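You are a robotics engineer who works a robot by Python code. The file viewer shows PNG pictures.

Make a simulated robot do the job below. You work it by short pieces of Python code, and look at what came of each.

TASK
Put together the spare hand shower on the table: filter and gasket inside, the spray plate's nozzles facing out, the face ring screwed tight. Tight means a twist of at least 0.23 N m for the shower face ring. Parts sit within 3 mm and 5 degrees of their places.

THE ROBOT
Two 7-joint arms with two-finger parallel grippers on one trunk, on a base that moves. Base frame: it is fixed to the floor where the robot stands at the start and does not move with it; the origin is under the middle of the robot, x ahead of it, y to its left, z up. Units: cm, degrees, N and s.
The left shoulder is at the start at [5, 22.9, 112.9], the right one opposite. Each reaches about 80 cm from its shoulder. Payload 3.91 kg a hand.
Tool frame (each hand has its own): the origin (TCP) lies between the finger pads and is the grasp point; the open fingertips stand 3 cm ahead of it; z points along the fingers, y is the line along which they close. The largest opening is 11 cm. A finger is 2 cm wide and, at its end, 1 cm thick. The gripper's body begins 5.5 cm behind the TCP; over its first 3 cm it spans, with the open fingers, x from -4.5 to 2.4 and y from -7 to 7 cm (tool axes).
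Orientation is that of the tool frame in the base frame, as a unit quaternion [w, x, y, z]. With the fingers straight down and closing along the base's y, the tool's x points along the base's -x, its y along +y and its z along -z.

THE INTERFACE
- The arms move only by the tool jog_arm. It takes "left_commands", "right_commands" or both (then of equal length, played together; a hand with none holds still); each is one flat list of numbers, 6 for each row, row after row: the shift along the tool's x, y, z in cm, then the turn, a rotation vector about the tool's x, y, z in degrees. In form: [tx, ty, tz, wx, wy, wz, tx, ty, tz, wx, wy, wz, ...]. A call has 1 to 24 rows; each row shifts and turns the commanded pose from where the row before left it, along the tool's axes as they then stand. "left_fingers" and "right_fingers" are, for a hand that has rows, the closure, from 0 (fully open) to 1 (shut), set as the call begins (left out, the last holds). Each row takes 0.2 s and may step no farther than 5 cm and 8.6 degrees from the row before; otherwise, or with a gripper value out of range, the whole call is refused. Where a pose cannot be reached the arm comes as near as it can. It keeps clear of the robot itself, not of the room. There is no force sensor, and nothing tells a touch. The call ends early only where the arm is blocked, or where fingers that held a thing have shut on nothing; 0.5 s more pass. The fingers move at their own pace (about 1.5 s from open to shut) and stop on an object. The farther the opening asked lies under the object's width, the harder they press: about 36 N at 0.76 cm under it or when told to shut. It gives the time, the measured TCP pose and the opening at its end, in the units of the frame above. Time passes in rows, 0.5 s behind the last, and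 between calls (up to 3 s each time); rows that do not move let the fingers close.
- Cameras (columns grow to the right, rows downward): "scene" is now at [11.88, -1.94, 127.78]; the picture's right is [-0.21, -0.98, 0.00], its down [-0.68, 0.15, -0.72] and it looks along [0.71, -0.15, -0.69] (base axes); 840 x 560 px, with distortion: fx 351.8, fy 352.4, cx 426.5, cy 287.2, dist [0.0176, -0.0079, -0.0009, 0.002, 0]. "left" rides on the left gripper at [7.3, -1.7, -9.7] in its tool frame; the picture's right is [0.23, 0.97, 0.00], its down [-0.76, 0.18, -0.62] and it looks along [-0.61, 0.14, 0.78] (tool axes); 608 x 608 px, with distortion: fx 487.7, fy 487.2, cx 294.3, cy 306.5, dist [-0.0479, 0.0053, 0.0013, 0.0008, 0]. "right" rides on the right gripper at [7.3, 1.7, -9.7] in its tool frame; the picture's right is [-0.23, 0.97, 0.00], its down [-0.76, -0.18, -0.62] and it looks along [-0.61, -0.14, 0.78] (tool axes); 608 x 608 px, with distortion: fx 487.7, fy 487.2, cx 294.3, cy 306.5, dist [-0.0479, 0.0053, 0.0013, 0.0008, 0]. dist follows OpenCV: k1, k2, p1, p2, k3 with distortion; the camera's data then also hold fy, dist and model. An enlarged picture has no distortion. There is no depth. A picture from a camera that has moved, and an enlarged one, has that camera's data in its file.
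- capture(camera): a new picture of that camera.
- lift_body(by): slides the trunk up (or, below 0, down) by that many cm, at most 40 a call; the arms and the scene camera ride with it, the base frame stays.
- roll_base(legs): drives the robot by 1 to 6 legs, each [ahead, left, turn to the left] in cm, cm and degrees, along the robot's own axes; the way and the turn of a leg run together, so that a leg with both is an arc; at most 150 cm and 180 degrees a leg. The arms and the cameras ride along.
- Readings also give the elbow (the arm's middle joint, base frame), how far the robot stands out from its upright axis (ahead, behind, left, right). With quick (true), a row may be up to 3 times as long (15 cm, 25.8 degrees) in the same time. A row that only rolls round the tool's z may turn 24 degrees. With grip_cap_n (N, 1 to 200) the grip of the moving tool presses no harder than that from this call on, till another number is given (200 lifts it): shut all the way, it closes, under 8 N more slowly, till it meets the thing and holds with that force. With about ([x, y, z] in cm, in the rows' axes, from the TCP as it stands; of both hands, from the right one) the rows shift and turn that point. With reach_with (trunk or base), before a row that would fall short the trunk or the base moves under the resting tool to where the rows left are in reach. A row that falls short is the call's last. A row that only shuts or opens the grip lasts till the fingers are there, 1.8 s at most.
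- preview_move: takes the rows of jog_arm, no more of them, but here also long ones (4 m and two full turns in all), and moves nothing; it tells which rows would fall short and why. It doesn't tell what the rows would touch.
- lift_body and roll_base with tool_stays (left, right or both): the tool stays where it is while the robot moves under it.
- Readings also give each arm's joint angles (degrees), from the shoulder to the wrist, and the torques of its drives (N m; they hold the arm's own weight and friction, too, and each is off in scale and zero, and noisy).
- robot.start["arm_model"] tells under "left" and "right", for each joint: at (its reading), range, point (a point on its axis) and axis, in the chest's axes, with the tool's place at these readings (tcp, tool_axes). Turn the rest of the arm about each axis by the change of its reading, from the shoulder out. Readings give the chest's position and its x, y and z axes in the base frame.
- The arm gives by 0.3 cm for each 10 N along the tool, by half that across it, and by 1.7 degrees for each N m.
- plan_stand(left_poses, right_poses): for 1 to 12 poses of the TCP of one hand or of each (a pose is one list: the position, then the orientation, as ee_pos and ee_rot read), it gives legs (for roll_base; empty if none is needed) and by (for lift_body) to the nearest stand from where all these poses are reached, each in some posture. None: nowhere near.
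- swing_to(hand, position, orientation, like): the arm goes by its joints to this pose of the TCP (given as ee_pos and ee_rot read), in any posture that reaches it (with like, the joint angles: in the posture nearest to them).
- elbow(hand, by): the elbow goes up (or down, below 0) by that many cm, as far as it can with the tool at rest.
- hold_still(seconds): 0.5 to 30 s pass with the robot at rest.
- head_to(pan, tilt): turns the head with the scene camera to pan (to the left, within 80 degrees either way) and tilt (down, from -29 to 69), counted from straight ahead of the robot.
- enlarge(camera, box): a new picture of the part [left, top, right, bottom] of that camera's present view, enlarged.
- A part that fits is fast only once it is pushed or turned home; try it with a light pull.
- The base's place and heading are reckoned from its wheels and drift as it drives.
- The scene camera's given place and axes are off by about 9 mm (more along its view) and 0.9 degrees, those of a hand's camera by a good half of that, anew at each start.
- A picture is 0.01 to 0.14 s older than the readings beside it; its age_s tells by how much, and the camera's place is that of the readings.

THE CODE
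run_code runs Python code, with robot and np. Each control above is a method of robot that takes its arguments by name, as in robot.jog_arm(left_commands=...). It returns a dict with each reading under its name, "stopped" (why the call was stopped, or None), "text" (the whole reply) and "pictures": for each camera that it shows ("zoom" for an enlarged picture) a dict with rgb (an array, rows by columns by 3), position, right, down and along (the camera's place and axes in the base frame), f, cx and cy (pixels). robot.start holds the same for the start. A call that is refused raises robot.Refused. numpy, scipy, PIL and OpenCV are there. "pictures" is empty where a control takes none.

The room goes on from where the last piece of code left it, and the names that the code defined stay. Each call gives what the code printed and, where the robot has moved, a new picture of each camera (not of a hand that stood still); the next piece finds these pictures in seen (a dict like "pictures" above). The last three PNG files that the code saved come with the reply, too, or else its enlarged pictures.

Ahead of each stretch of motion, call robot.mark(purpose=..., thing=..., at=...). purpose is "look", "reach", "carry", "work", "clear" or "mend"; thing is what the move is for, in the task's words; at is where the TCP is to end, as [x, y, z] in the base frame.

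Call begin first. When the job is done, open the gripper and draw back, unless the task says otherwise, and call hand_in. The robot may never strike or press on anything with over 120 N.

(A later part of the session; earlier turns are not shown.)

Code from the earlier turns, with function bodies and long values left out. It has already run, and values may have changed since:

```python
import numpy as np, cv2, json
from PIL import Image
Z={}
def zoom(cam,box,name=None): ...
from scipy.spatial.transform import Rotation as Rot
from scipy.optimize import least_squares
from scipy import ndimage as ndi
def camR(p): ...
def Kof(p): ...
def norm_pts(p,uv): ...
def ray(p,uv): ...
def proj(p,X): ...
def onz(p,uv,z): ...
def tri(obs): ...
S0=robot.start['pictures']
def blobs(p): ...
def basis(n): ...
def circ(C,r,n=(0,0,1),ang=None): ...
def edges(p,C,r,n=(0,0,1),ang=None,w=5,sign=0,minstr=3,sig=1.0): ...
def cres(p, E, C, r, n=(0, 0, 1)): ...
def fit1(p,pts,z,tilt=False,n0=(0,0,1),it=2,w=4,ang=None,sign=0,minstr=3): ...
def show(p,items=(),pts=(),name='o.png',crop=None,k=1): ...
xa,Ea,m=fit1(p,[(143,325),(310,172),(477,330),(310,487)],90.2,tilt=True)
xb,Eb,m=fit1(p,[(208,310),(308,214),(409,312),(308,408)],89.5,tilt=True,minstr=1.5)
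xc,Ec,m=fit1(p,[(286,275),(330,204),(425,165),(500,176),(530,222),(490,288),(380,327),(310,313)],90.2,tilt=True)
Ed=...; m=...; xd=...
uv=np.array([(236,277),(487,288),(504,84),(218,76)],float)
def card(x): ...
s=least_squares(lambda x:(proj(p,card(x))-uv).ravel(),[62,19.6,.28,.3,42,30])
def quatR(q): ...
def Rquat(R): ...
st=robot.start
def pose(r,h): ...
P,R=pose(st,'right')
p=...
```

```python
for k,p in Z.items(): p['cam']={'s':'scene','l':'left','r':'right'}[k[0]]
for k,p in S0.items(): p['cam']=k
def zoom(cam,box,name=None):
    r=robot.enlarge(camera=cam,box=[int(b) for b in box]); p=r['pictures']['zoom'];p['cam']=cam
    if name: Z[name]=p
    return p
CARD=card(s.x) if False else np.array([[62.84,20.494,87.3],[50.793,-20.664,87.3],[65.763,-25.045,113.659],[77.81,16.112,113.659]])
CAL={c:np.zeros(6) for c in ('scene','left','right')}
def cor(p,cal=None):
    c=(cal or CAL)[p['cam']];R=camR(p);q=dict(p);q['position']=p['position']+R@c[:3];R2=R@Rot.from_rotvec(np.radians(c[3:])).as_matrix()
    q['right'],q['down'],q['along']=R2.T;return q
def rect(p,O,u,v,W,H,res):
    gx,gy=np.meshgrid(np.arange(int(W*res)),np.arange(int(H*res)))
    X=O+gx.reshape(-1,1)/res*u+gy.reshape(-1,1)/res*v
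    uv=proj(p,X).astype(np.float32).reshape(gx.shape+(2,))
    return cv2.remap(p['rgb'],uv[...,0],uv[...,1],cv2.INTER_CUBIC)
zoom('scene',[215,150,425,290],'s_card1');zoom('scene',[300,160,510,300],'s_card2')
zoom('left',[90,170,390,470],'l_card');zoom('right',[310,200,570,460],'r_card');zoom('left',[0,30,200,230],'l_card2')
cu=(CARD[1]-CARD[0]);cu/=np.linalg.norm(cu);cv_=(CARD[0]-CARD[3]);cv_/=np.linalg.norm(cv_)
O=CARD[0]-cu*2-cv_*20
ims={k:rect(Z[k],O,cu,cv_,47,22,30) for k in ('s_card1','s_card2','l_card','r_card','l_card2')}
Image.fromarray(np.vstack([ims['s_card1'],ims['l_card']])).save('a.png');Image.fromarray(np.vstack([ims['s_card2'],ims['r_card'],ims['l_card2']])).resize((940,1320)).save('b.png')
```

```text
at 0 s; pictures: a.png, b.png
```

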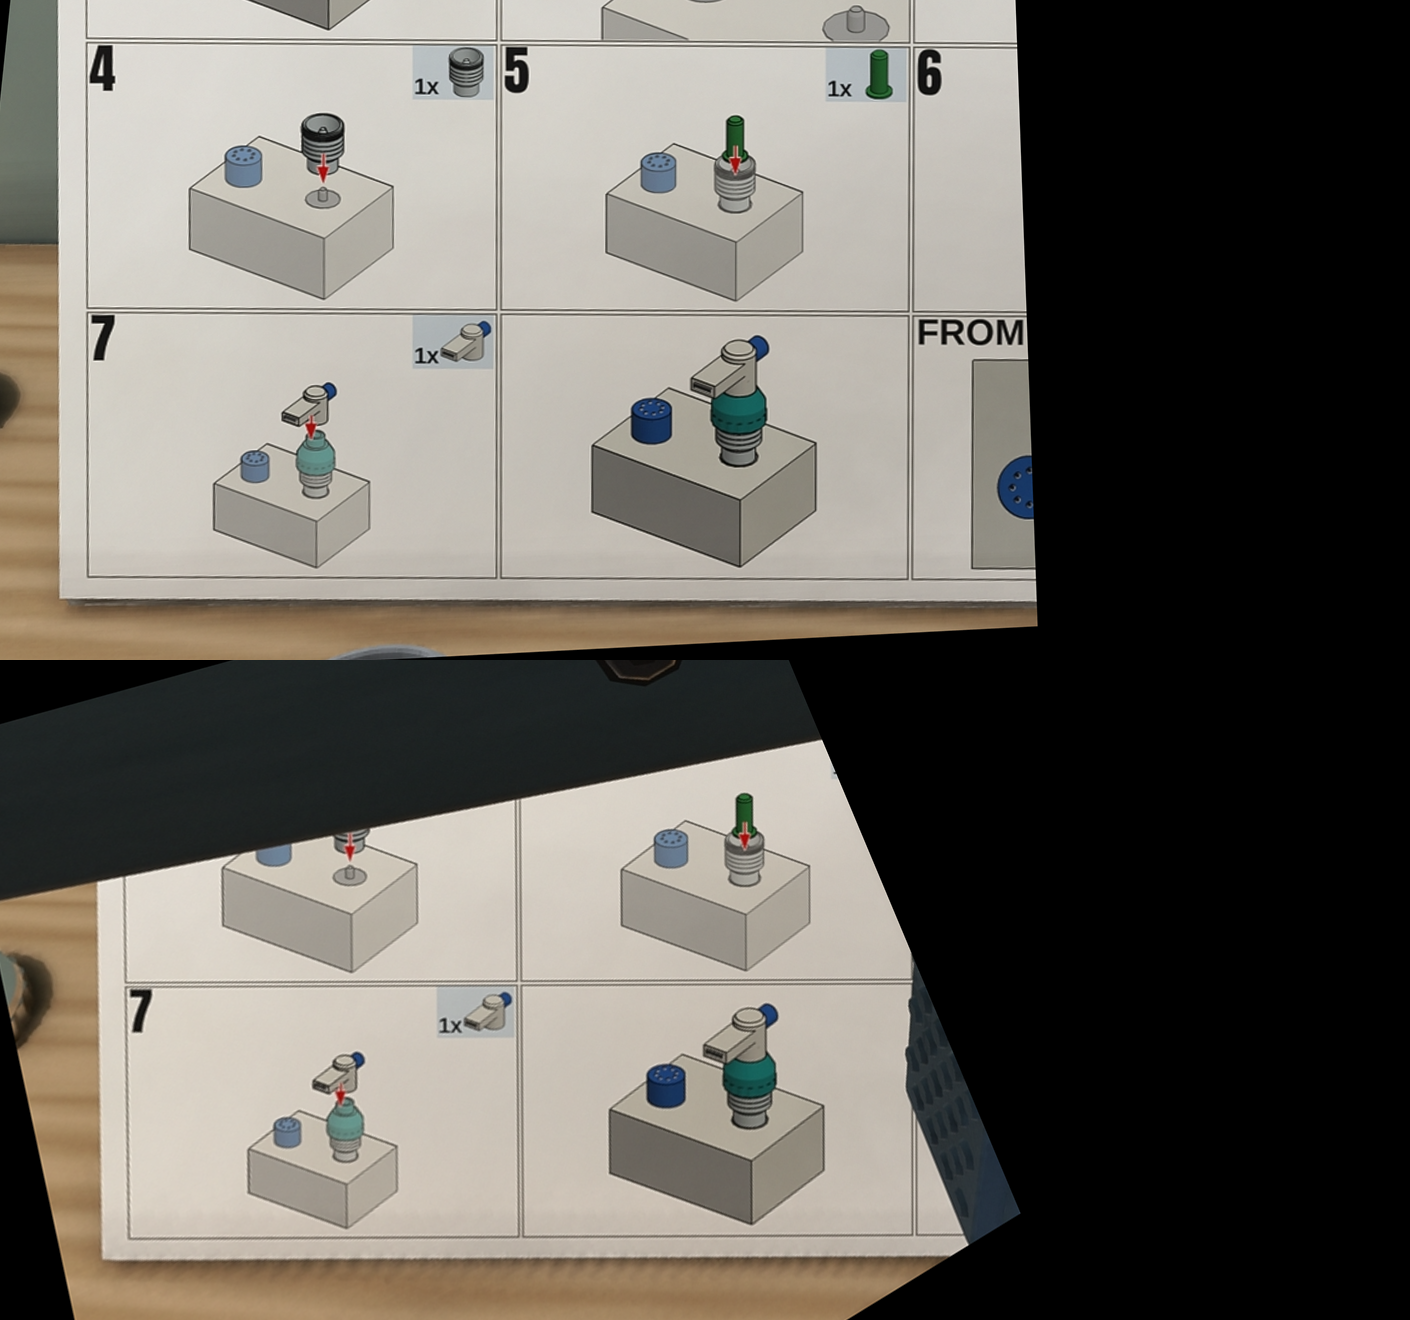

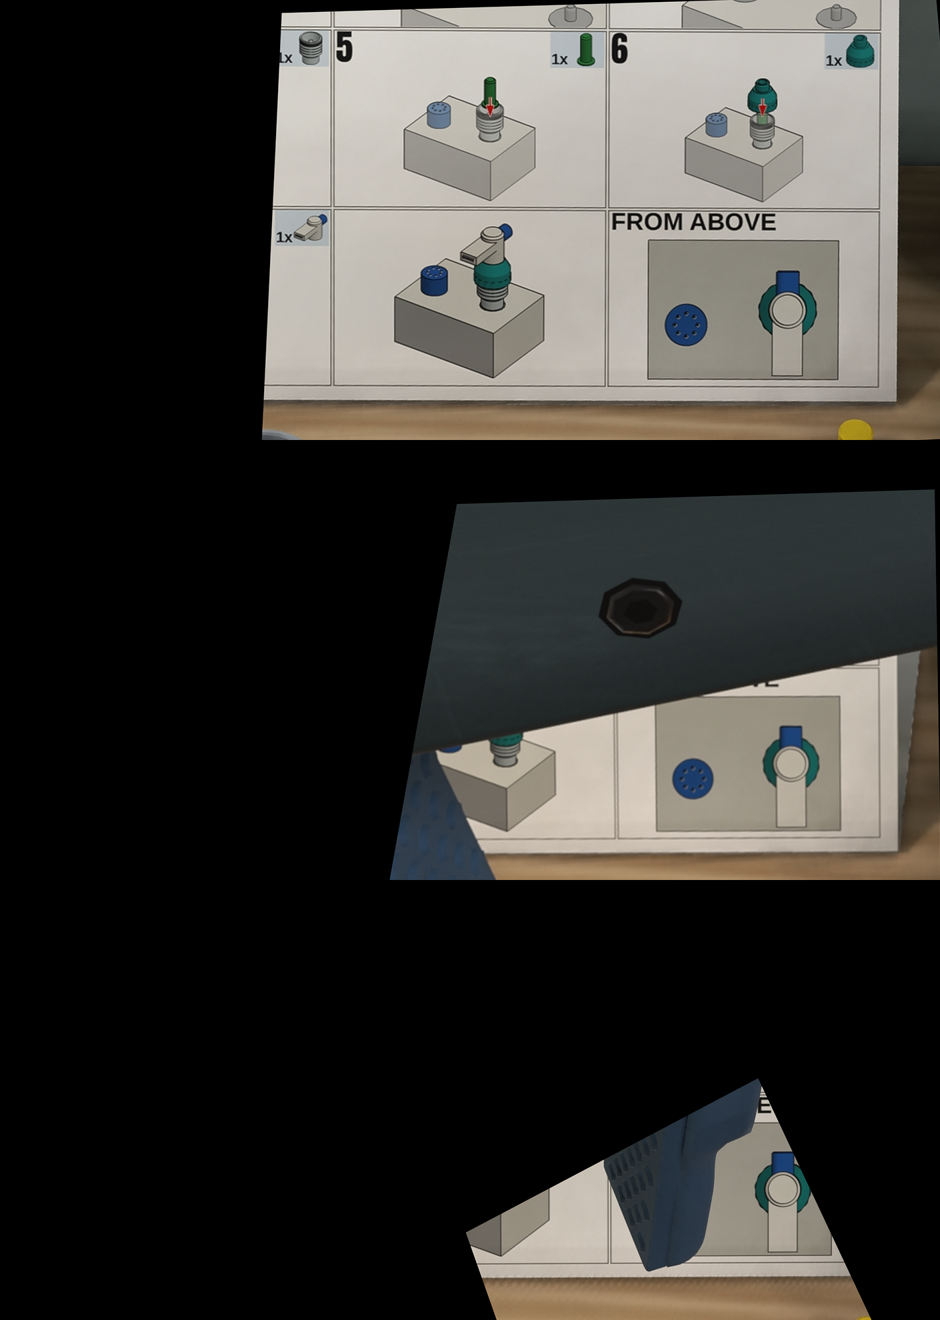

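```python
RES=30
def gray(im): return cv2.GaussianBlur(cv2.cvtColor(im,cv2.COLOR_RGB2GRAY).astype(np.float32),(0,0),1.2)
LM={}   # name -> dict(X, obs)
def addobs(n,p,uv,sig=.6,X=None):
    if n not in LM: LM[n]={'X':np.array(X,float) if X is not None else None,'obs':[]}
    LM[n]['obs']=[o for o in LM[n]['obs'] if o[0] is not p]+[(p,np.array(uv,float),sig)]
def patch(p,X,u,v,h,res):
    return rect(cor(p),X-(u+v)*h/res,u,v,(2*h+1.01)/res,(2*h+1.01)/res,res)
def match(n,p,srch=12,h=20,thr=.9):
    L=LM[n];p0,uv0,_=L['obs'][0];u,v=L['u'],L['v'];res=L.get('res',RES)
    q0=cor(p0);d=ray(q0,uv0)[0];X=q0['position']+d*((L['X']-q0['position'])@d)
    q=cor(p)
    if (X-q['position'])@q['along']<3: return None
    uv=proj(q,X)[0];H,W=p['rgb'].shape[:2]
    if not(8<uv[0]<W-8 and 8<uv[1]<H-8): return None
    T=gray(patch(p0,X,u,v,h,res));I=gray(patch(p,X,u,v,h+srch,res))
    m=cv2.matchTemplate(I,T,cv2.TM_CCOEFF_NORMED);j,i=np.unravel_index(m.argmax(),m.shape)
    if m[j,i]<thr or min(i,j)==0 or max(i,j)==2*srch: return None
    di=(m[j,i-1]-m[j,i+1])/(2*(m[j,i-1]-2*m[j,i]+m[j,i+1]));dj=(m[j-1,i]-m[j+1,i])/(2*(m[j-1,i]-2*m[j,i]+m[j+1,i]))
    return proj(q,X+u*(i+di-srch)/res+v*(j+dj-srch)/res)[0]
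for k,(x0,x1) in (('s_card1',(75,880)),('s_card2',(880,1335))):
    g=gray(ims[k]);mask=np.zeros(g.shape,np.uint8);mask[45:590,x0:x1]=1
    for i,c in enumerate(cv2.goodFeaturesToTrack(g,45 if k=='s_card1' else 26,.003,45,mask=mask,blockSize=9).reshape(-1,2)):
        X=O+cu*c[0]/RES+cv_*c[1]/RES;n=f'{k}_{i}';addobs(n,Z[k],proj(Z[k],X)[0],X=X);LM[n].update(u=cu,v=cv_)
def matchall(p,srch=12,thr=.9,sig=.5):
    c=0
    for n,L in LM.items():
        if 'u' in L and L['obs'][0][0] is not p:
            L['obs']=[o for o in L['obs'] if o[0] is not p]
            uv=match(n,p,srch,thr=thr)
            if uv is not None: addobs(n,p,uv,sig);c+=1
    return c
for k in ('l_card','r_card','l_card2'): print(k,matchall(Z[k],45,.88))
# nozzles
Bs,Br=blobs(Z['s_plate']),blobs(Z['r_plate'])
def onplane(p,uv,C,n):
    d=ray(p,uv);n=np.asarray(n,float);t=((np.asarray(C)-p['position'])@n)/(d@n);return p['position']+d*t[:,None]
Ps=onplane(Z['s_plate'],Bs,[37.641,-38.254,89.5],[.064,.23,1])-[37.641,-38.254,89.5];Pr=onplane(Z['r_plate'],Br,[37.849,-37.753,89.5],[.062,.241,1])-[37.849,-37.753,89.5]
for i in np.nonzero(np.linalg.norm(Ps,axis=1)>1.5)[0][::3]:
    j=np.linalg.norm(Pr-Ps[i],axis=1).argmin();addobs(f'noz{i}',Z['s_plate'],Bs[i],.3,X=Ps[i]+[37.6,-38,89.5]);addobs(f'noz{i}',Z['r_plate'],Br[j],.3)
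addobs('bodyc',Z['l_body'],proj(Z['l_body'],[51.476,8.808,90.2])[0],3,X=[51.3,9,90.2]);addobs('bodyc',Z['s_body2'],proj(Z['s_body2'],[51.35,9.533,90.2])[0],3)
# nominal mounts
MNT={}
for h,sg in (('left',-1),('right',1)):
    r_=np.array([-.2283*sg,.9736,0]);a_=np.array([-.6080,-.1426*sg,.7810]);a_/=np.linalg.norm(a_);r_/=np.linalg.norm(r_)
    MNT[h]=(np.array([7.3,1.71*sg,-9.7]),np.stack([r_,np.cross(a_,r_),a_],1))
def toolof(p):
    t,Rm=MNT[p['cam']];R=camR(p)@Rm.T;return p['position']-R@t,R
for h in MNT: print(toolof(S0[h]))
# pad-corner observations: (picture, tool pose, width, sx, sy, uv, sigma)
TL,TR=toolof(S0['left']),toolof(S0['right'])
PAD=[(Z['r_f1'],TR,11,1,-1,(355,63),2.5),(Z['r_f1'],TR,11,-1,-1,(433,211),2.5),(Z['r_f2'],TR,11,1,1,(229,65),2.5),(Z['r_f2'],TR,11,-1,1,(227,252),2.5),
     (Z['l_f1'],TL,11,1,-1,(350,93),2.5),(Z['l_f1'],TL,11,-1,-1,(350,274),2.5),(Z['l_f2'],TL,11,1,1,(213,94),2.5),(Z['l_f2'],TL,11,-1,1,(135,240),2.5),
     (Z['s_rf'],TR,11,-1,-1,(498,452),4),(Z['s_rf'],TR,11,1,-1,(553,486),4),(Z['s_lf'],TL,11,-1,1,(300,373),4),(Z['s_lf'],TL,11,1,1,(278,403),4),(Z['s_lf'],TL,11,1,-1,(706,370),4)]
HOOK=[]
from scipy.sparse import lil_matrix
PADG=np.array([1.0,3.0,0.0])
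def skew(v): return np.array([[0,-v[2],v[1]],[v[2],0,-v[0]],[-v[1],v[0],0]])
def vkey(p): return (p['cam'],)+tuple(np.round(p['position'],2))+tuple(np.round(p['along'],4))
VIEW={}
def BA(verbose=True,vs=(.04,.04)):
    global PADG
    names=[n for n,L in LM.items() if len({vkey(o[0]) for o in L['obs']})>1 and not L.get('off')]
    cams=['scene','left','right'];views={}
    li=[];vi=[];q=[];w=[]
    def vid(p):
        k=vkey(p)
        if k not in views: views[k]=(len(views),cams.index(p['cam']),p['position'],camR(p))
        return views[k][0]
    for i,n in enumerate(names):
        for p,uv,sg in LM[n]['obs']: li.append(i);vi.append(vid(p));q.append(norm_pts(p,uv)[0]);w.append(p['f']/sg)
    li,vi,q,w=map(np.array,(li,vi,q,w))
    pv=np.array([vid(a[0]) for a in PAD]);pq=np.array([norm_pts(a[0],a[5])[0] for a in PAD]);pw=np.array([a[0]['f']/a[6] for a in PAD])
    own=np.array([a[0]['cam']!='scene' and np.linalg.norm(toolof(a[0])[0]-a[1][0])<.5 for a in PAD])
    V=list(views.values());vc=np.array([v[1] for v in V]);vp=np.array([v[2] for v in V]);vR=np.array([v[3] for v in V]);nv=len(V)
    def poses(x,noise=True):
        c=x[:18].reshape(3,6)[vc]+(x[21:].reshape(nv,6) if noise else 0)
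        return vp+np.einsum('nij,nj->ni',vR,c[:,:3]),vR@Rot.from_rotvec(np.radians(c[:,3:])).as_matrix()
    X0=np.array([LM[n]['X'] for n in names]);dep=np.linalg.norm(X0[li]-vp[vi],axis=1);rw=np.ones(len(li))
    def pts(o,R):
        d=np.einsum('nij,nj->ni',R[vi],np.c_[q,np.ones(len(q))]);d/=np.linalg.norm(d,axis=1,keepdims=True)
        M=(np.eye(3)-d[:,:,None]*d[:,None,:])*((rw*w/dep)**2)[:,None,None]
        A=np.zeros((len(names),3,3))+1e-3*np.eye(3);b=1e-3*X0.copy();np.add.at(A,li,M);np.add.at(b,li,np.einsum('nij,nj->ni',M,o[vi]))
        return np.linalg.solve(A,b[...,None])[...,0]
    pri=np.r_[[.6,.6,.9,.6,.6,.6],[.35,.35,.5,.35,.35,.35]*2]
    def parts(x):
        o,R=poses(x);X=pts(o,R);Y=np.einsum('nji,nj->ni',R[vi],X[li]-o[vi]);r1=(Y[:,:2]/Y[:,2:]-q)*w[:,None]
        g=x[18:21];PX=np.array([a[1][0]+a[1][1]@[a[3]*g[0],a[4]*(a[2]/2+g[2]),g[1]] for a in PAD])
        o0,R0=poses(x,False);oo=np.where(own[:,None],o0[pv],o[pv]);RR=np.where(own[:,None,None],R0[pv],R[pv])
        Y=np.einsum('nji,nj->ni',RR,PX-oo);r2=(Y[:,:2]/Y[:,2:]-pq)*pw[:,None]
        return X,r1,r2
    def f(x):
        X,r1,r2=parts(x);D=dict(zip(names,X))
        return np.concatenate([(r1*rw[:,None]).ravel(),r2.ravel(),x[:18]/pri,(x[18:21]-[1,3,0])/[.08,.05,.04],(x[21:].reshape(nv,6)/np.repeat(vs,3)).ravel()]+[hk(D) for hk in HOOK])
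    x=np.r_[np.concatenate([CAL[c] for c in cams]),PADG,np.concatenate([VIEW.get(k,np.zeros(6)) for k in views])]
    for it in range(4):
        s=least_squares(f,x,max_nfev=8);x=s.x;X,r1,r2=parts(x);e=np.linalg.norm(r1,axis=1);rw=1/np.sqrt(1+(e/1.5)**2)
    sd=np.sqrt(np.diag(np.linalg.inv(s.jac.T@s.jac)))
    for i,c in enumerate(cams): CAL[c]=x[6*i:6*i+6].copy()
    PADG=x[18:21].copy()
    for k,v in zip(views,x[21:].reshape(nv,6)): VIEW[k]=v.copy()
    for n,xx in zip(names,X): LM[n]['X']=xx
    if verbose:
        for i,c in enumerate(cams): print(c,CAL[c],'sd',sd[6*i:6*i+6].round(2))
        print('pad',PADG,'n',len(names),len(li),'views',nv,'med',np.median(e).round(2),'bad',(e>3).sum(),'padres',np.linalg.norm(r2,axis=1).round(1),'view rms',x[21:].reshape(nv,6).std(0))
BA()
for k in ('l_card','r_card','l_card2'): print(k,matchall(Z[k],12,.9))
BA()
```

```text
l_card 36
r_card 14
l_card2 6
(array([ 41.448,   4.816, 119.117]), array([[-1.,  0., -0.],
       [ 0.,  1., -0.],
       [ 0., -0., -1.]]))
(array([ 29.369, -19.407, 117.558]), array([[-1.   ,  0.   ,  0.001],
       [ 0.   ,  1.   , -0.001],
       [-0.001, -0.001, -1.   ]]))
scene [-0.121  0.075  1.877 -0.041  0.321 -0.156] sd [0.1  0.14 0.09 0.25 0.13 0.1 ]
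left [-0.217  0.057 -0.192 -0.05   0.254  0.209] sd [0.05 0.07 0.09 0.22 0.18 0.09]
right [-0.102  0.354 -0.086 -0.221  0.017  0.181] sd [0.04 0.07 0.09 0.21 0.14 0.09]
pad [0.983 3.003 0.02 ] n 51 114 views 3 med 0.15 bad 7 padres [0.4 0.8 0.3 0.8 0.1 0.3 0.4 0.6 0.2 0.6 0.2 0.5 0.5] view rms [0.001 0.001 0.004 0.001 0.003 0.005]
l_card 35
r_card 12
l_card2 5
scene [-0.126  0.082  1.886 -0.019  0.328 -0.152] sd [0.1  0.14 0.09 0.25 0.13 0.1 ]
left [-0.21   0.061 -0.194 -0.034  0.231  0.212] sd [0.05 0.07 0.09 0.22 0.18 0.09]
right [-0.11   0.354 -0.089 -0.224  0.041  0.185] sd [0.04 0.07 0.09 0.21 0.14 0.09]
pad [0.983 3.003 0.02 ] n 49 108 views 3 med 0.1 bad 0 padres [0.4 0.8 0.3 0.8 0.1 0.3 0.3 0.6 0.2 0.6 0.2 0.5 0.5] view rms [0.002 0.001 0.004 0.001 0.003 0.005]
at 0 s; pictures: none, as the robot has not moved
```

```python
def cz(k): return cor(Z[k])
def fitN(obs,x0,free=(0,1,2,3),it=2,w=4,verbose=None):
    # obs: list of (picture, angles, sign); x=[cx,cy,cz,r,nx,ny]
    x=np.array(list(x0)+[0,0][:6-len(x0)],float);free=list(free)
    for k in range(it):
        Es=[edges(p,x[:3],x[3],[x[4],x[5],1],ang=a,w=w if k==0 else 2.5,sign=sg,minstr=1.5) for p,a,sg in obs]
        def f(y):
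            v=x.copy();v[free]=y;return np.concatenate([cres(o[0],E,v[:3],v[3],[v[4],v[5],1]) for o,E in zip(obs,Es) if len(E)])
        s=least_squares(f,x[free],loss='cauchy',f_scale=.5);x[free]=s.x
    if verbose: print(verbose,x,'med',np.median(abs(s.fun)).round(2),[len(E) for E in Es])
    return x,Es
print('body',LM['bodyc']['X'])
print('ring',tri([(cz('s_ring'),(361,256)),(cz('l_ring'),(303,320))]))
print('filter',tri([(cz('s_filter'),(424,262)),(cz('r_filter'),(306,326))]))
print('gasket',tri([(cz('s_parts'),(412,273)),(cz('r_parts'),(453,289))]))
N=np.array([LM[n]['X'] for n in LM if n.startswith('noz')])
PN=np.array([tri([(cz('s_plate'),Bs[i]),(cz('r_plate'),Br[np.linalg.norm(Pr-Ps[i],axis=1).argmin()])])[0] for i in range(36)])
PC=PN.mean(0);Pn=np.linalg.svd(PN-PC)[2][2];Pn*=np.sign(Pn[2]);print('plate',PC,Pn,np.sort(np.linalg.norm(PN-PC,axis=1))[[3,12,27]])
for k,c,kk in (('s_filter',[320,190,520,390],4),('r_filter',[170,150,440,440],3)): show(Z[k],name=k+'.png',crop=c,k=kk)
zoom('right',[143,143,245,245],'r_gasket');show(Z['r_gasket'],name='c.png')
```

```text
body [51.884  8.933 89.404]
ring (array([75.264, 28.059, 87.444]), [0.02, 0.02])
filter (array([ 40.568, -19.428,  88.152]), [0.02, 0.02])
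gasket (array([ 38.992, -30.905,  87.785]), [0.02, 0.02])
plate [ 38.814 -38.701  88.287] [0.077 0.226 0.971] [0.602 1.205 1.805]
at 0 s; pictures: s_filter.png, r_filter.png, c.png
```

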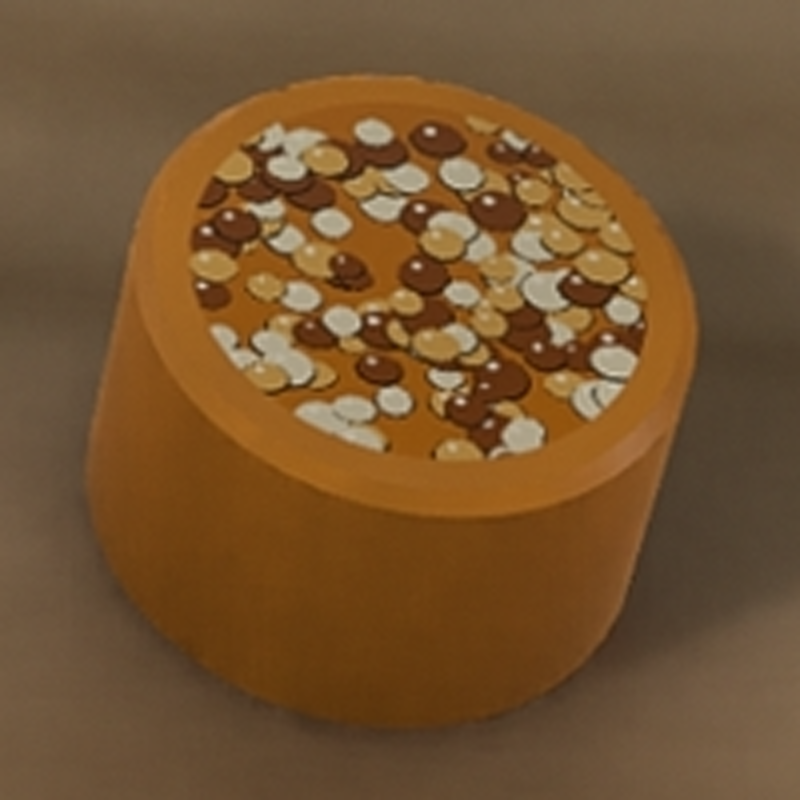

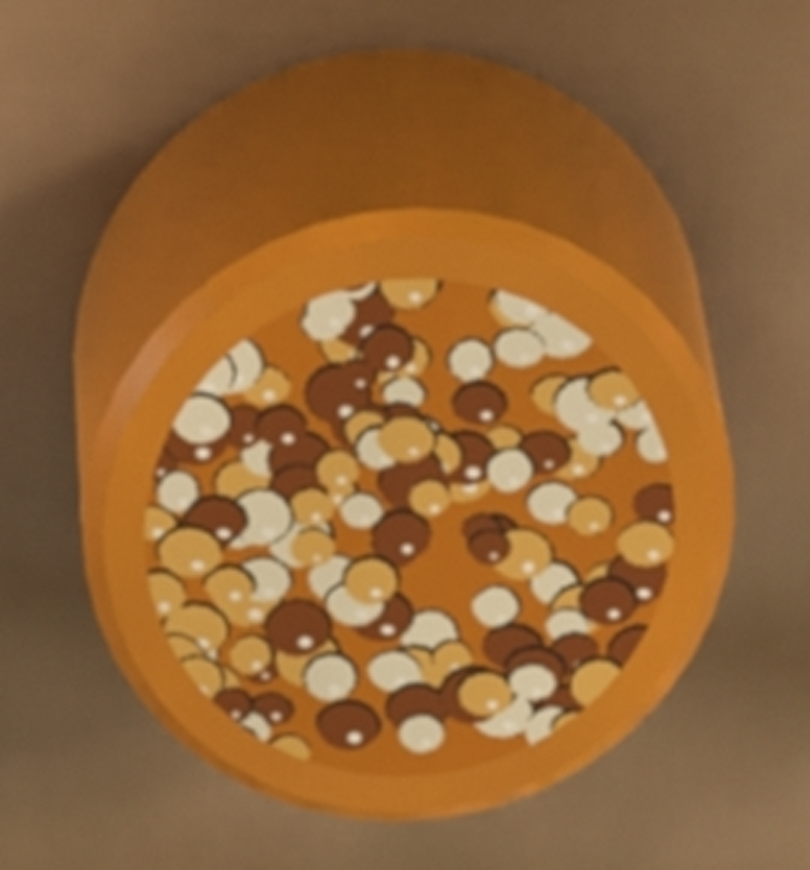

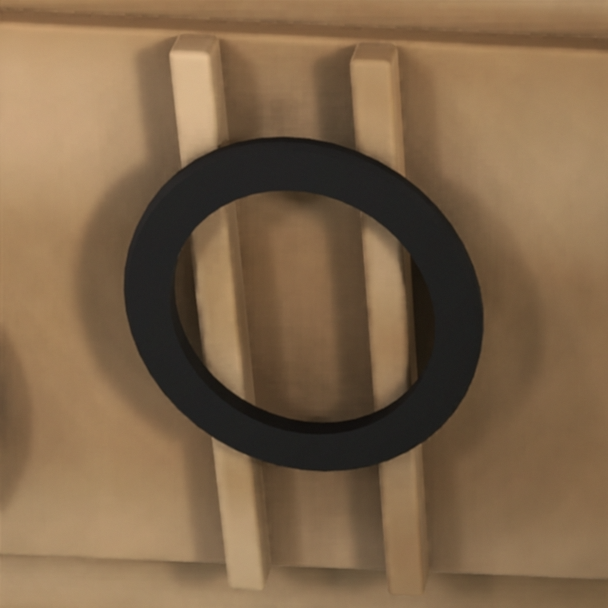

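```python
def unit(v): v=np.asarray(v,float);return v/np.linalg.norm(v)
def contours(field,level,minlen=100):
    k=4;F=cv2.resize(field.astype(np.float32),None,fx=k,fy=k,interpolation=cv2.INTER_LINEAR)
    cs,_=cv2.findContours((F>level).astype(np.uint8),cv2.RETR_LIST,cv2.CHAIN_APPROX_NONE)
    cs=sorted([(c.reshape(-1,2)[::8]+.5)/k-.5 for c in cs if len(c)>minlen*k],key=len,reverse=True);return cs
def refine(p,E,w=2.5,sig=.8):
    T=np.roll(E,-3,0)-np.roll(E,3,0);T/=np.linalg.norm(T,axis=1,keepdims=True)+1e-9;N=np.c_[T[:,1],-T[:,0]]
    im=ndi.gaussian_filter(p['rgb'].astype(float),(sig,sig,0));s=np.arange(-w-1,w+1.01,.25);q=E[:,None]+s[None,:,None]*N[:,None]
    v=np.stack([ndi.map_coordinates(im[...,c],[q[...,1],q[...,0]],order=1) for c in range(3)],-1)
    g=np.linalg.norm(v[:,8:]-v[:,:-8],axis=2)**4;return E+N*((g*s[4:-4]).sum(1)/(g.sum(1)+1e-9))[:,None]
def cyl_out(p,E,C,n,r,h,k=5): return np.min([cres(p,E,C-n*t,r,n) for t in np.linspace(0,h,k)],0)
def cyl_in(p,E,C,n,r,h): return np.max([cres(p,E,C-n*t,r,n) for t in (0,h)],0)
GE={}
for k in ('s_gasket','r_gasket'):
    cs=contours(-ndi.gaussian_filter(Z[k]['rgb'][...,0].astype(float)-Z[k]['rgb'][...,2],1),-12,250)
    c0=proj(cz(k),[39,-30.9,87.8])[0];cs=[c for c in cs if np.linalg.norm(c.mean(0)-c0)<40];GE[k]=[refine(Z[k],c) for c in cs[:2]];print([len(c) for c in cs])
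def fg(x):
    n=unit([x[3],x[4],1]);return np.concatenate([np.r_[cyl_out(cz(k),E[0],x[:3],n,x[5],x[7]),cyl_in(cz(k),E[1],x[:3],n,x[6],x[7])] for k,E in GE.items()])
s=least_squares(fg,[39,-30.9,87.9,.05,.2,2.6,1.9,.3],loss='cauchy',f_scale=.5);G=s.x;print('gasket',G,np.median(abs(s.fun)))
FE={}
for k in ('s_filter','r_filter'):
    im=ndi.gaussian_filter(Z[k]['rgb'].astype(float),(1,1,0));sat=(im[...,0]-im[...,2])/(im[...,0]+1)
    c0=proj(cz(k),[40.6,-19.4,87.2])[0];cs=[c for c in contours(sat,.68,300) if np.linalg.norm(c.mean(0)-c0)<60];c=max(cs,key=lambda c:np.ptp(c[:,0]));FE[k]=refine(Z[k],c)
ez=np.array([0,0,1.])
s=least_squares(lambda x:np.concatenate([cyl_out(cz(k),E,x[:3],ez,x[3],x[4],15) for k,E in FE.items()]),[40.57,-19.43,88.1,1.58,1.8],loss='cauchy',f_scale=.5);F=s.x;print('filter',F,np.median(abs(s.fun)))
n=unit([G[3],G[4],1])
show(cz('r_gasket'),[circ(G[:3],G[5],n),circ(G[:3],G[6],n),circ(G[:3]-n*G[7],G[5],n),circ(G[:3]-n*G[7],G[6],n)],name='a.png',crop=[100,110,510,500],k=2)
show(Z['s_plate'],name='b.png',crop=[140,130,460,370],k=3)
show(Z['s_gasket'],name='c.png',crop=[200,110,580,470],k=2.5)
```

```text
[301, 213]
[487, 354]
gasket [ 39.079 -30.96   87.766   0.007  -0.013   2.677   1.987   0.313] 0.19438175119541987
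filter [ 40.571 -19.42   88.117   1.592   1.999] 0.20118873495417455
at 0 s; pictures: a.png, b.png, c.png
```

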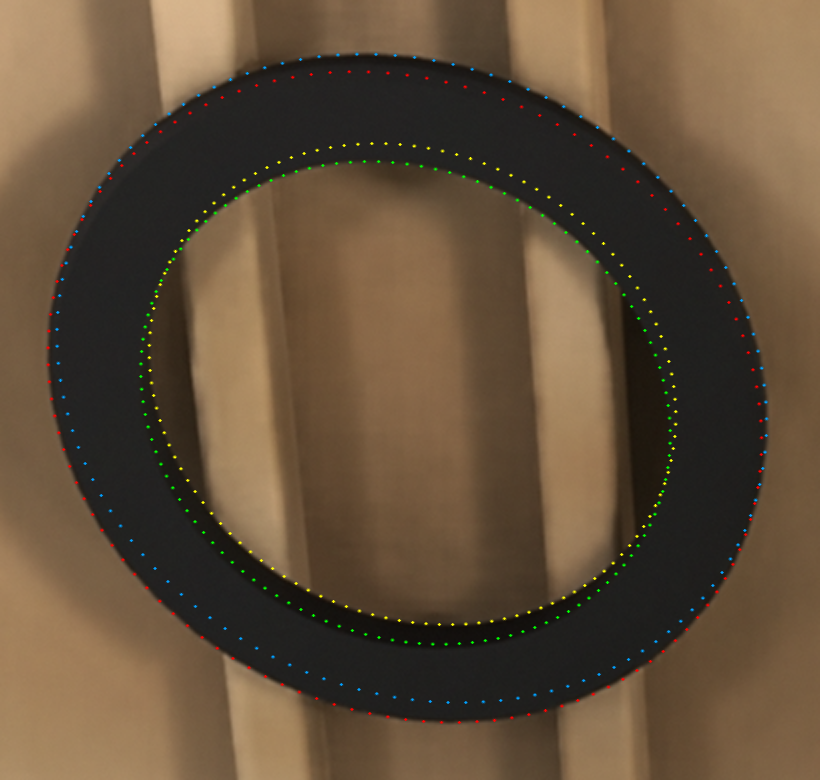

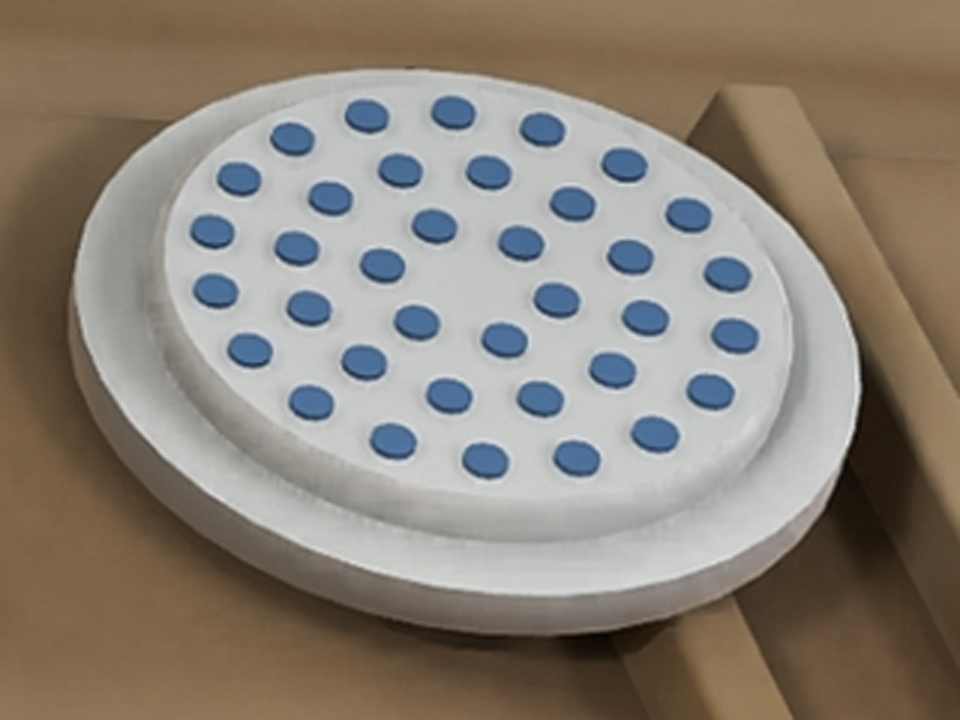

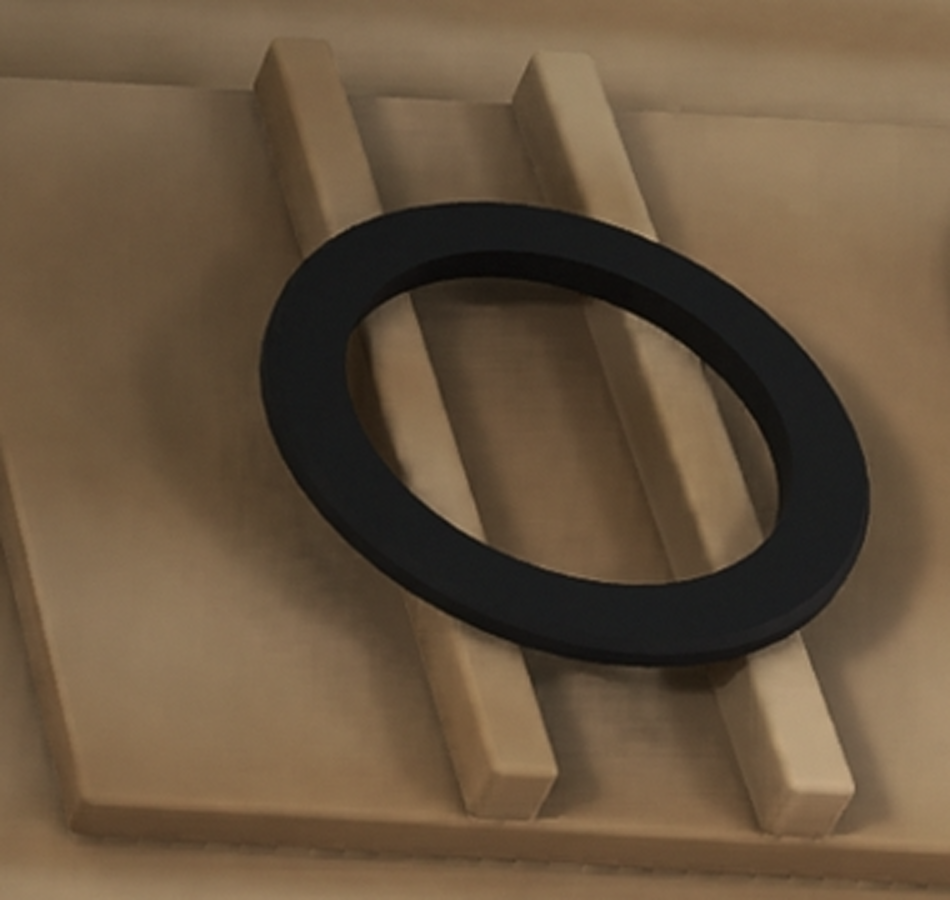

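```python
def rz(p,uvs,C,n):
    # fit radius and axial offset of a circle coaxial with (C,n) through picked pixels
    s=least_squares(lambda x:cres(p,np.array(uvs,float),np.asarray(C)+np.asarray(n)*x[1],x[0],n),[2.5,0]);return s.x,np.abs(s.fun).max().round(1)
def un(pts,crop,k): return [((u+.5)/k-.5+crop[0],(v+.5)/k-.5+crop[1]) for u,v in pts]
p=cz('s_plate');c=[140,130]
print('boss top',rz(p,un([(165,250),(200,345),(300,430),(420,482),(560,500),(700,472),(790,340),(740,225),(400,84),(230,135)],c,3),PC,Pn))
print('boss foot',rz(p,un([(150,310),(200,405),(300,478),(420,525),(560,541),(700,510)],c,3),PC,Pn))
print('flange top',rz(p,un([(76,270),(120,400),(250,510),(400,575),(560,596),(720,560),(860,380),(780,215),(400,69),(150,140)],c,3),PC,Pn))
print('flange bot',rz(p,un([(72,340),(120,445),(250,550),(400,615),(540,634),(700,610),(800,545)],c,3),PC,Pn))
p=cz('s_gasket');c=[200,110]
print('rail top',tri([(p,un([(497,769)],c,2.5)[0]),(cz('r_gasket'),(391,60))]),tri([(p,un([(854,787)],c,2.5)[0]),(cz('r_gasket'),(169,50))]))
print('rail foot',tri([(p,un([(472,819)],c,2.5)[0]),(cz('r_gasket'),(398,45))]))
print('rails3,4',onz(cz('s_plate'),[(414,455),(445,454),(537,461),(567,461),(381,158),(403,159)],87.46))
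B0=np.array([51.884,8.933,89.404])
p=cz('l_body');c=[90,80]
print('l rim in(top)',rz(p,un([(106,480),(200,275),(440,184),(700,290),(776,490),(700,712),(440,816),(200,722)],c,2),B0,ez))
print('l rim out',rz(p,un([(440,836),(200,755),(700,742),(80,560),(800,540)],c,2),B0,ez))
print('l chamfer low',rz(p,un([(440,803),(650,735),(740,610),(250,745),(150,640)],c,2),B0,ez))
print('l ledge',rz(p,un([(440,762),(650,695),(740,560),(250,710),(150,605),(757,450)],c,2),B0,ez))
print('l well top',rz(p,un([(440,658),(640,470),(430,268),(232,460),(300,607),(580,600)],c,2),B0,ez))
print('l hole',rz(p,un([(423,318),(481,374),(423,429),(366,374)],c,2),B0,ez))
print('l head',rz(p,un([(25,430),(838,430),(430,58),(100,685),(790,640),(700,150)],c,2),B0,ez))
p=cz('s_body2');c=[260,140]
print('s ledge',rz(p,un([(118,440),(180,310),(320,205),(560,142),(720,170),(790,250)],c,3),B0,ez))
print('s chamfer low',rz(p,un([(88,380),(150,255),(330,122),(530,75),(700,112),(770,175)],c,3),B0,ez))
print('s well top',rz(p,un([(247,420),(310,308),(420,243),(530,226),(605,242),(275,495)],c,3),B0,ez))
print('s head top',rz(p,un([(36,490),(110,630),(350,716),(600,672),(800,535),(907,320),(860,205)],c,3),B0,ez))
print('s head low',rz(p,un([(60,580),(130,685),(380,769),(600,730),(815,597)],c,3),B0,ez))
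show(Z['s_ring'],name='a.png',crop=[200,165,560,400],k=2.6);show(Z['l_ring'],name='b.png',crop=[110,140,490,440],k=2.5)
```

```text
boss top (array([ 2.131, -0.056]), np.float64(3.9))
boss foot (array([ 2.215, -0.45 ]), np.float64(3.3))
flange top (array([ 2.694, -0.487]), np.float64(1.8))
flange bot (array([ 2.711, -0.943]), np.float64(2.6))
rail top (array([ 35.734, -28.396,  87.527]), [0.01, 0.01]) (array([ 34.904, -31.444,  87.467]), [0.02, 0.02])
rail foot (array([ 35.809, -28.457,  86.675]), [0.03, 0.03])
rails3,4 [[ 32.936 -37.78   87.46 ]
 [ 32.815 -38.464  87.46 ]
 [ 32.232 -40.312  87.46 ]
 [ 32.094 -40.956  87.46 ]
 [ 40.809 -42.927  87.46 ]
 [ 40.665 -43.443  87.46 ]]
l rim in(top) (array([2.817, 0.031]), np.float64(5.4))
l rim out (array([3.014, 0.074]), np.float64(4.4))
l chamfer low (array([2.663, 0.106]), np.float64(3.5))
l ledge (array([ 2.7  , -0.668]), np.float64(4.3))
l well top (array([ 1.736, -0.843]), np.float64(1.9))
l hole (array([ 5.764, 10.246]), np.float64(28.0))
l head (array([ 3.463, -0.854]), np.float64(4.1))
s ledge (array([ 2.747, -0.909]), np.float64(3.8))
s chamfer low (array([ 2.771, -0.176]), np.float64(2.7))
s well top (array([ 1.732, -0.882]), np.float64(0.8))
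s head top (array([ 3.416, -1.054]), np.float64(3.1))
s head low (array([ 3.403, -1.721]), np.float64(1.6))
at 0 s; pictures: a.png, b.png
```

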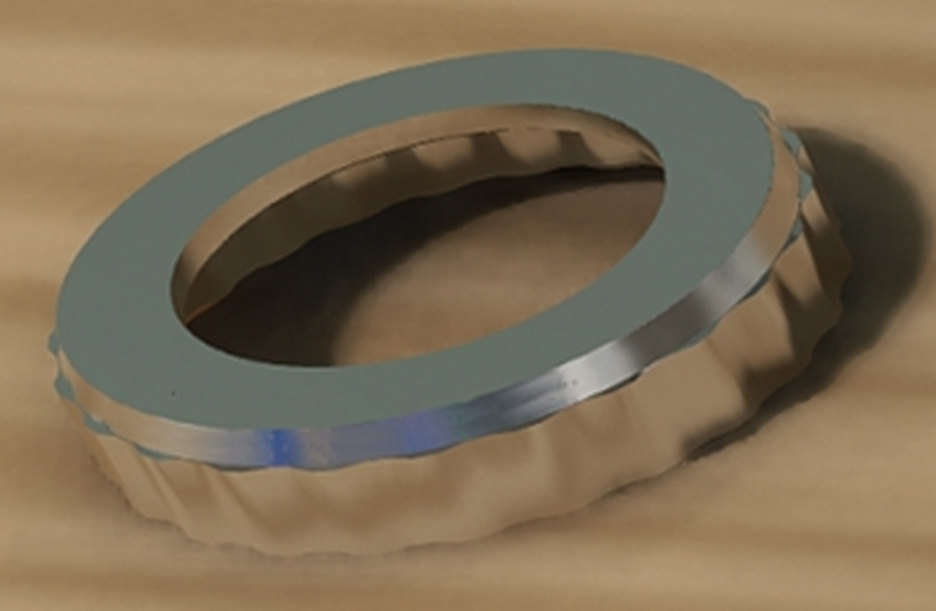

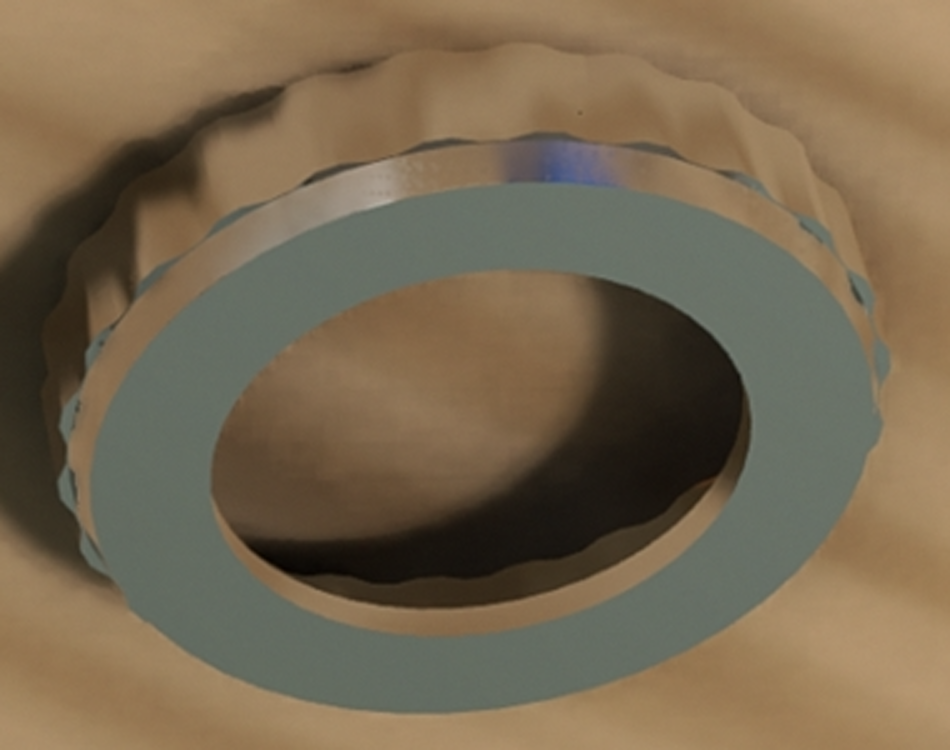

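```python
A_=np.arange(0,360,3.)
xr,E=fitN([(cz('s_ring'),A_,0),(cz('l_ring'),A_,0)],[75.264,28.059,87.444,2.3],w=5,it=3,verbose='ring in')
xo,E=fitN([(cz('s_ring'),A_,0),(cz('l_ring'),A_,0)],list(xr[:3])+[3.33],w=4,it=3,verbose='ring out')
RC=xr[:3].copy()
p=cz('s_ring');c=[200,165]
print('ring foot',rz(p,un([(110,490),(230,548),(375,556),(540,522),(720,440),(830,325),(850,265)],c,2.6),RC,ez))
print('rib top',rz(p,un([(48,345),(88,425),(260,472),(460,447),(720,322),(808,190),(798,138)],c,2.6),RC,ez))
p=cz('l_ring');c=[110,140]
print('ring foot',rz(p,un([(42,335),(125,190),(315,78),(530,42),(725,88),(848,200)],c,2.5),RC,ez))
print('rib top',rz(p,un([(58,485),(85,352),(335,164),(545,133),(742,171),(889,358)],c,2.5),RC,ez))
C0={k:cor(p) for k,p in S0.items()}
print('handle end',tri([(C0['left'],(97,69)),(C0['right'],(435,216)),(C0['scene'],(431,318))]))
print('teal top',tri([(cz('l_f2'),(180,76)),(C0['scene'],(180,311))]))
print('blue top',tri([(cz('l_f2'),(130,297)),(C0['scene'],(179,276))]))
print('cup top',tri([(cz('l_f2'),(488,263)),(C0['scene'],(83,299))]))
print('mouthpiece',onz(C0['scene'],[(128,265),(95,278),(150,268)],90))
cX=np.array([L['X'] for n,L in LM.items() if 'card' in n and len(L['obs'])>1]);cc=cX.mean(0);cn=np.linalg.svd(cX-cc)[2][2];cn*=np.sign(cn[2]);print('card plane',cc,cn)
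CARD=onplane(C0['scene'],[(236,277),(487,288),(504,84),(218,76)],cc,cn);print(CARD)
for n,L in LM.items():
    if 'card' in n and len(L['obs'])==1: L['X']=onplane(cor(L['obs'][0][0]),L['obs'][0][1],cc,cn)[0]
print('table',onz(C0['scene'],[(38,349),(737,394),(629,222),(187,203)],86.1))
print('neb top',onz(C0['scene'],[(515,230),(613,235),(597,203),(517,200)],92))
def down(yaw):  # fingers down; yaw 0: camera on the robot's side
    return Rot.from_euler('z',yaw,degrees=True).as_matrix()@np.diag([-1.,1,-1])
def PP(P,R): return [float(v) for v in P]+Rquat(R)
for y in (-60,-16,20,74): print(y,robot.plan_stand(left_poses=[PP([75.3,28.1,89.3],down(y))]))
print(robot.plan_stand(right_poses=[PP([51.9,8.9,92.5],down(y)) for y in (-16,30,74)]))
zoom('left',[70,10,310,250],'l_handle');zoom('scene',[305,270,445,364],'s_handle');zoom('scene',[30,185,270,345],'s_left')
```

```text
ring in [75.319 28.047 87.471  2.284  0.     0.   ] med 0.23 [120, 118]
ring out [75.327 28.053 87.462  3.311  0.     0.   ] med 0.26 [116, 117]
ring foot (array([ 3.534, -1.405]), np.float64(1.7))
rib top (array([ 3.514, -0.358]), np.float64(0.8))
ring foot (array([ 3.562, -1.361]), np.float64(1.6))
rib top (array([ 3.528, -0.376]), np.float64(0.7))
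handle end (array([ 46.283, -10.167,  87.592]), [0.06, 0.06, 0.09])
teal top (array([53.049, 24.208, 89.75 ]), [0.0, 0.0])
blue top (array([62.702, 27.359, 88.409]), [0.05, 0.05])
cup top (array([56.728, 36.826, 91.123]), [0.03, 0.03])
mouthpiece [[65.085 34.712 90.   ]
 [62.741 38.414 90.   ]
 [63.587 31.102 90.   ]]
card plane [61.112  0.336 92.715] [-0.834  0.24   0.497]
[[ 62.945  19.545  86.528]
 [ 51.46  -20.815  86.711]
 [ 65.672 -24.889 112.539]
 [ 77.243  15.146 112.657]]
table [[ 53.393  43.986  86.1  ]
 [ 27.287 -45.214  86.1  ]
 [ 64.506 -55.985  86.1  ]
 [ 91.035  34.102  86.1  ]]
neb top [[ 58.908 -27.749  92.   ]
 [ 54.103 -43.118  92.   ]
 [ 63.948 -46.206  92.   ]
 [ 68.155 -31.995  92.   ]]
-60 {'stopped': None, 'text': 'legs: [[22.5, 0.0, 0.0]]\nby: 0.0', 'legs': [[22.5, 0.0, 0.0]], 'by': 0.0, 'pictures': {}}
-16 {'stopped': None, 'text': 'legs: [[22.5, 0.0, 0.0]]\nby: 0.0', 'legs': [[22.5, 0.0, 0.0]], 'by': 0.0, 'pictures': {}}
20 {'stopped': None, 'text': 'legs: [[22.5, 0.0, 0.0]]\nby: 0.0', 'legs': [[22.5, 0.0, 0.0]], 'by': 0.0, 'pictures': {}}
74 {'stopped': None, 'text': 'legs: [[22.5, 0.0, 0.0]]\nby: 0.0', 'legs': [[22.5, 0.0, 0.0]], 'by': 0.0, 'pictures': {}}
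{'stopped': None, 'text': 'legs: [[7.5, 7.5, 0.0]]\nby: 0.0', 'legs': [[7.5, 7.5, 0.0]], 'by': 0.0, 'pictures': {}}
at 0 s; pictures: scene, 031_zoom.png, 032_zoom.png, 033_zoom.png
```

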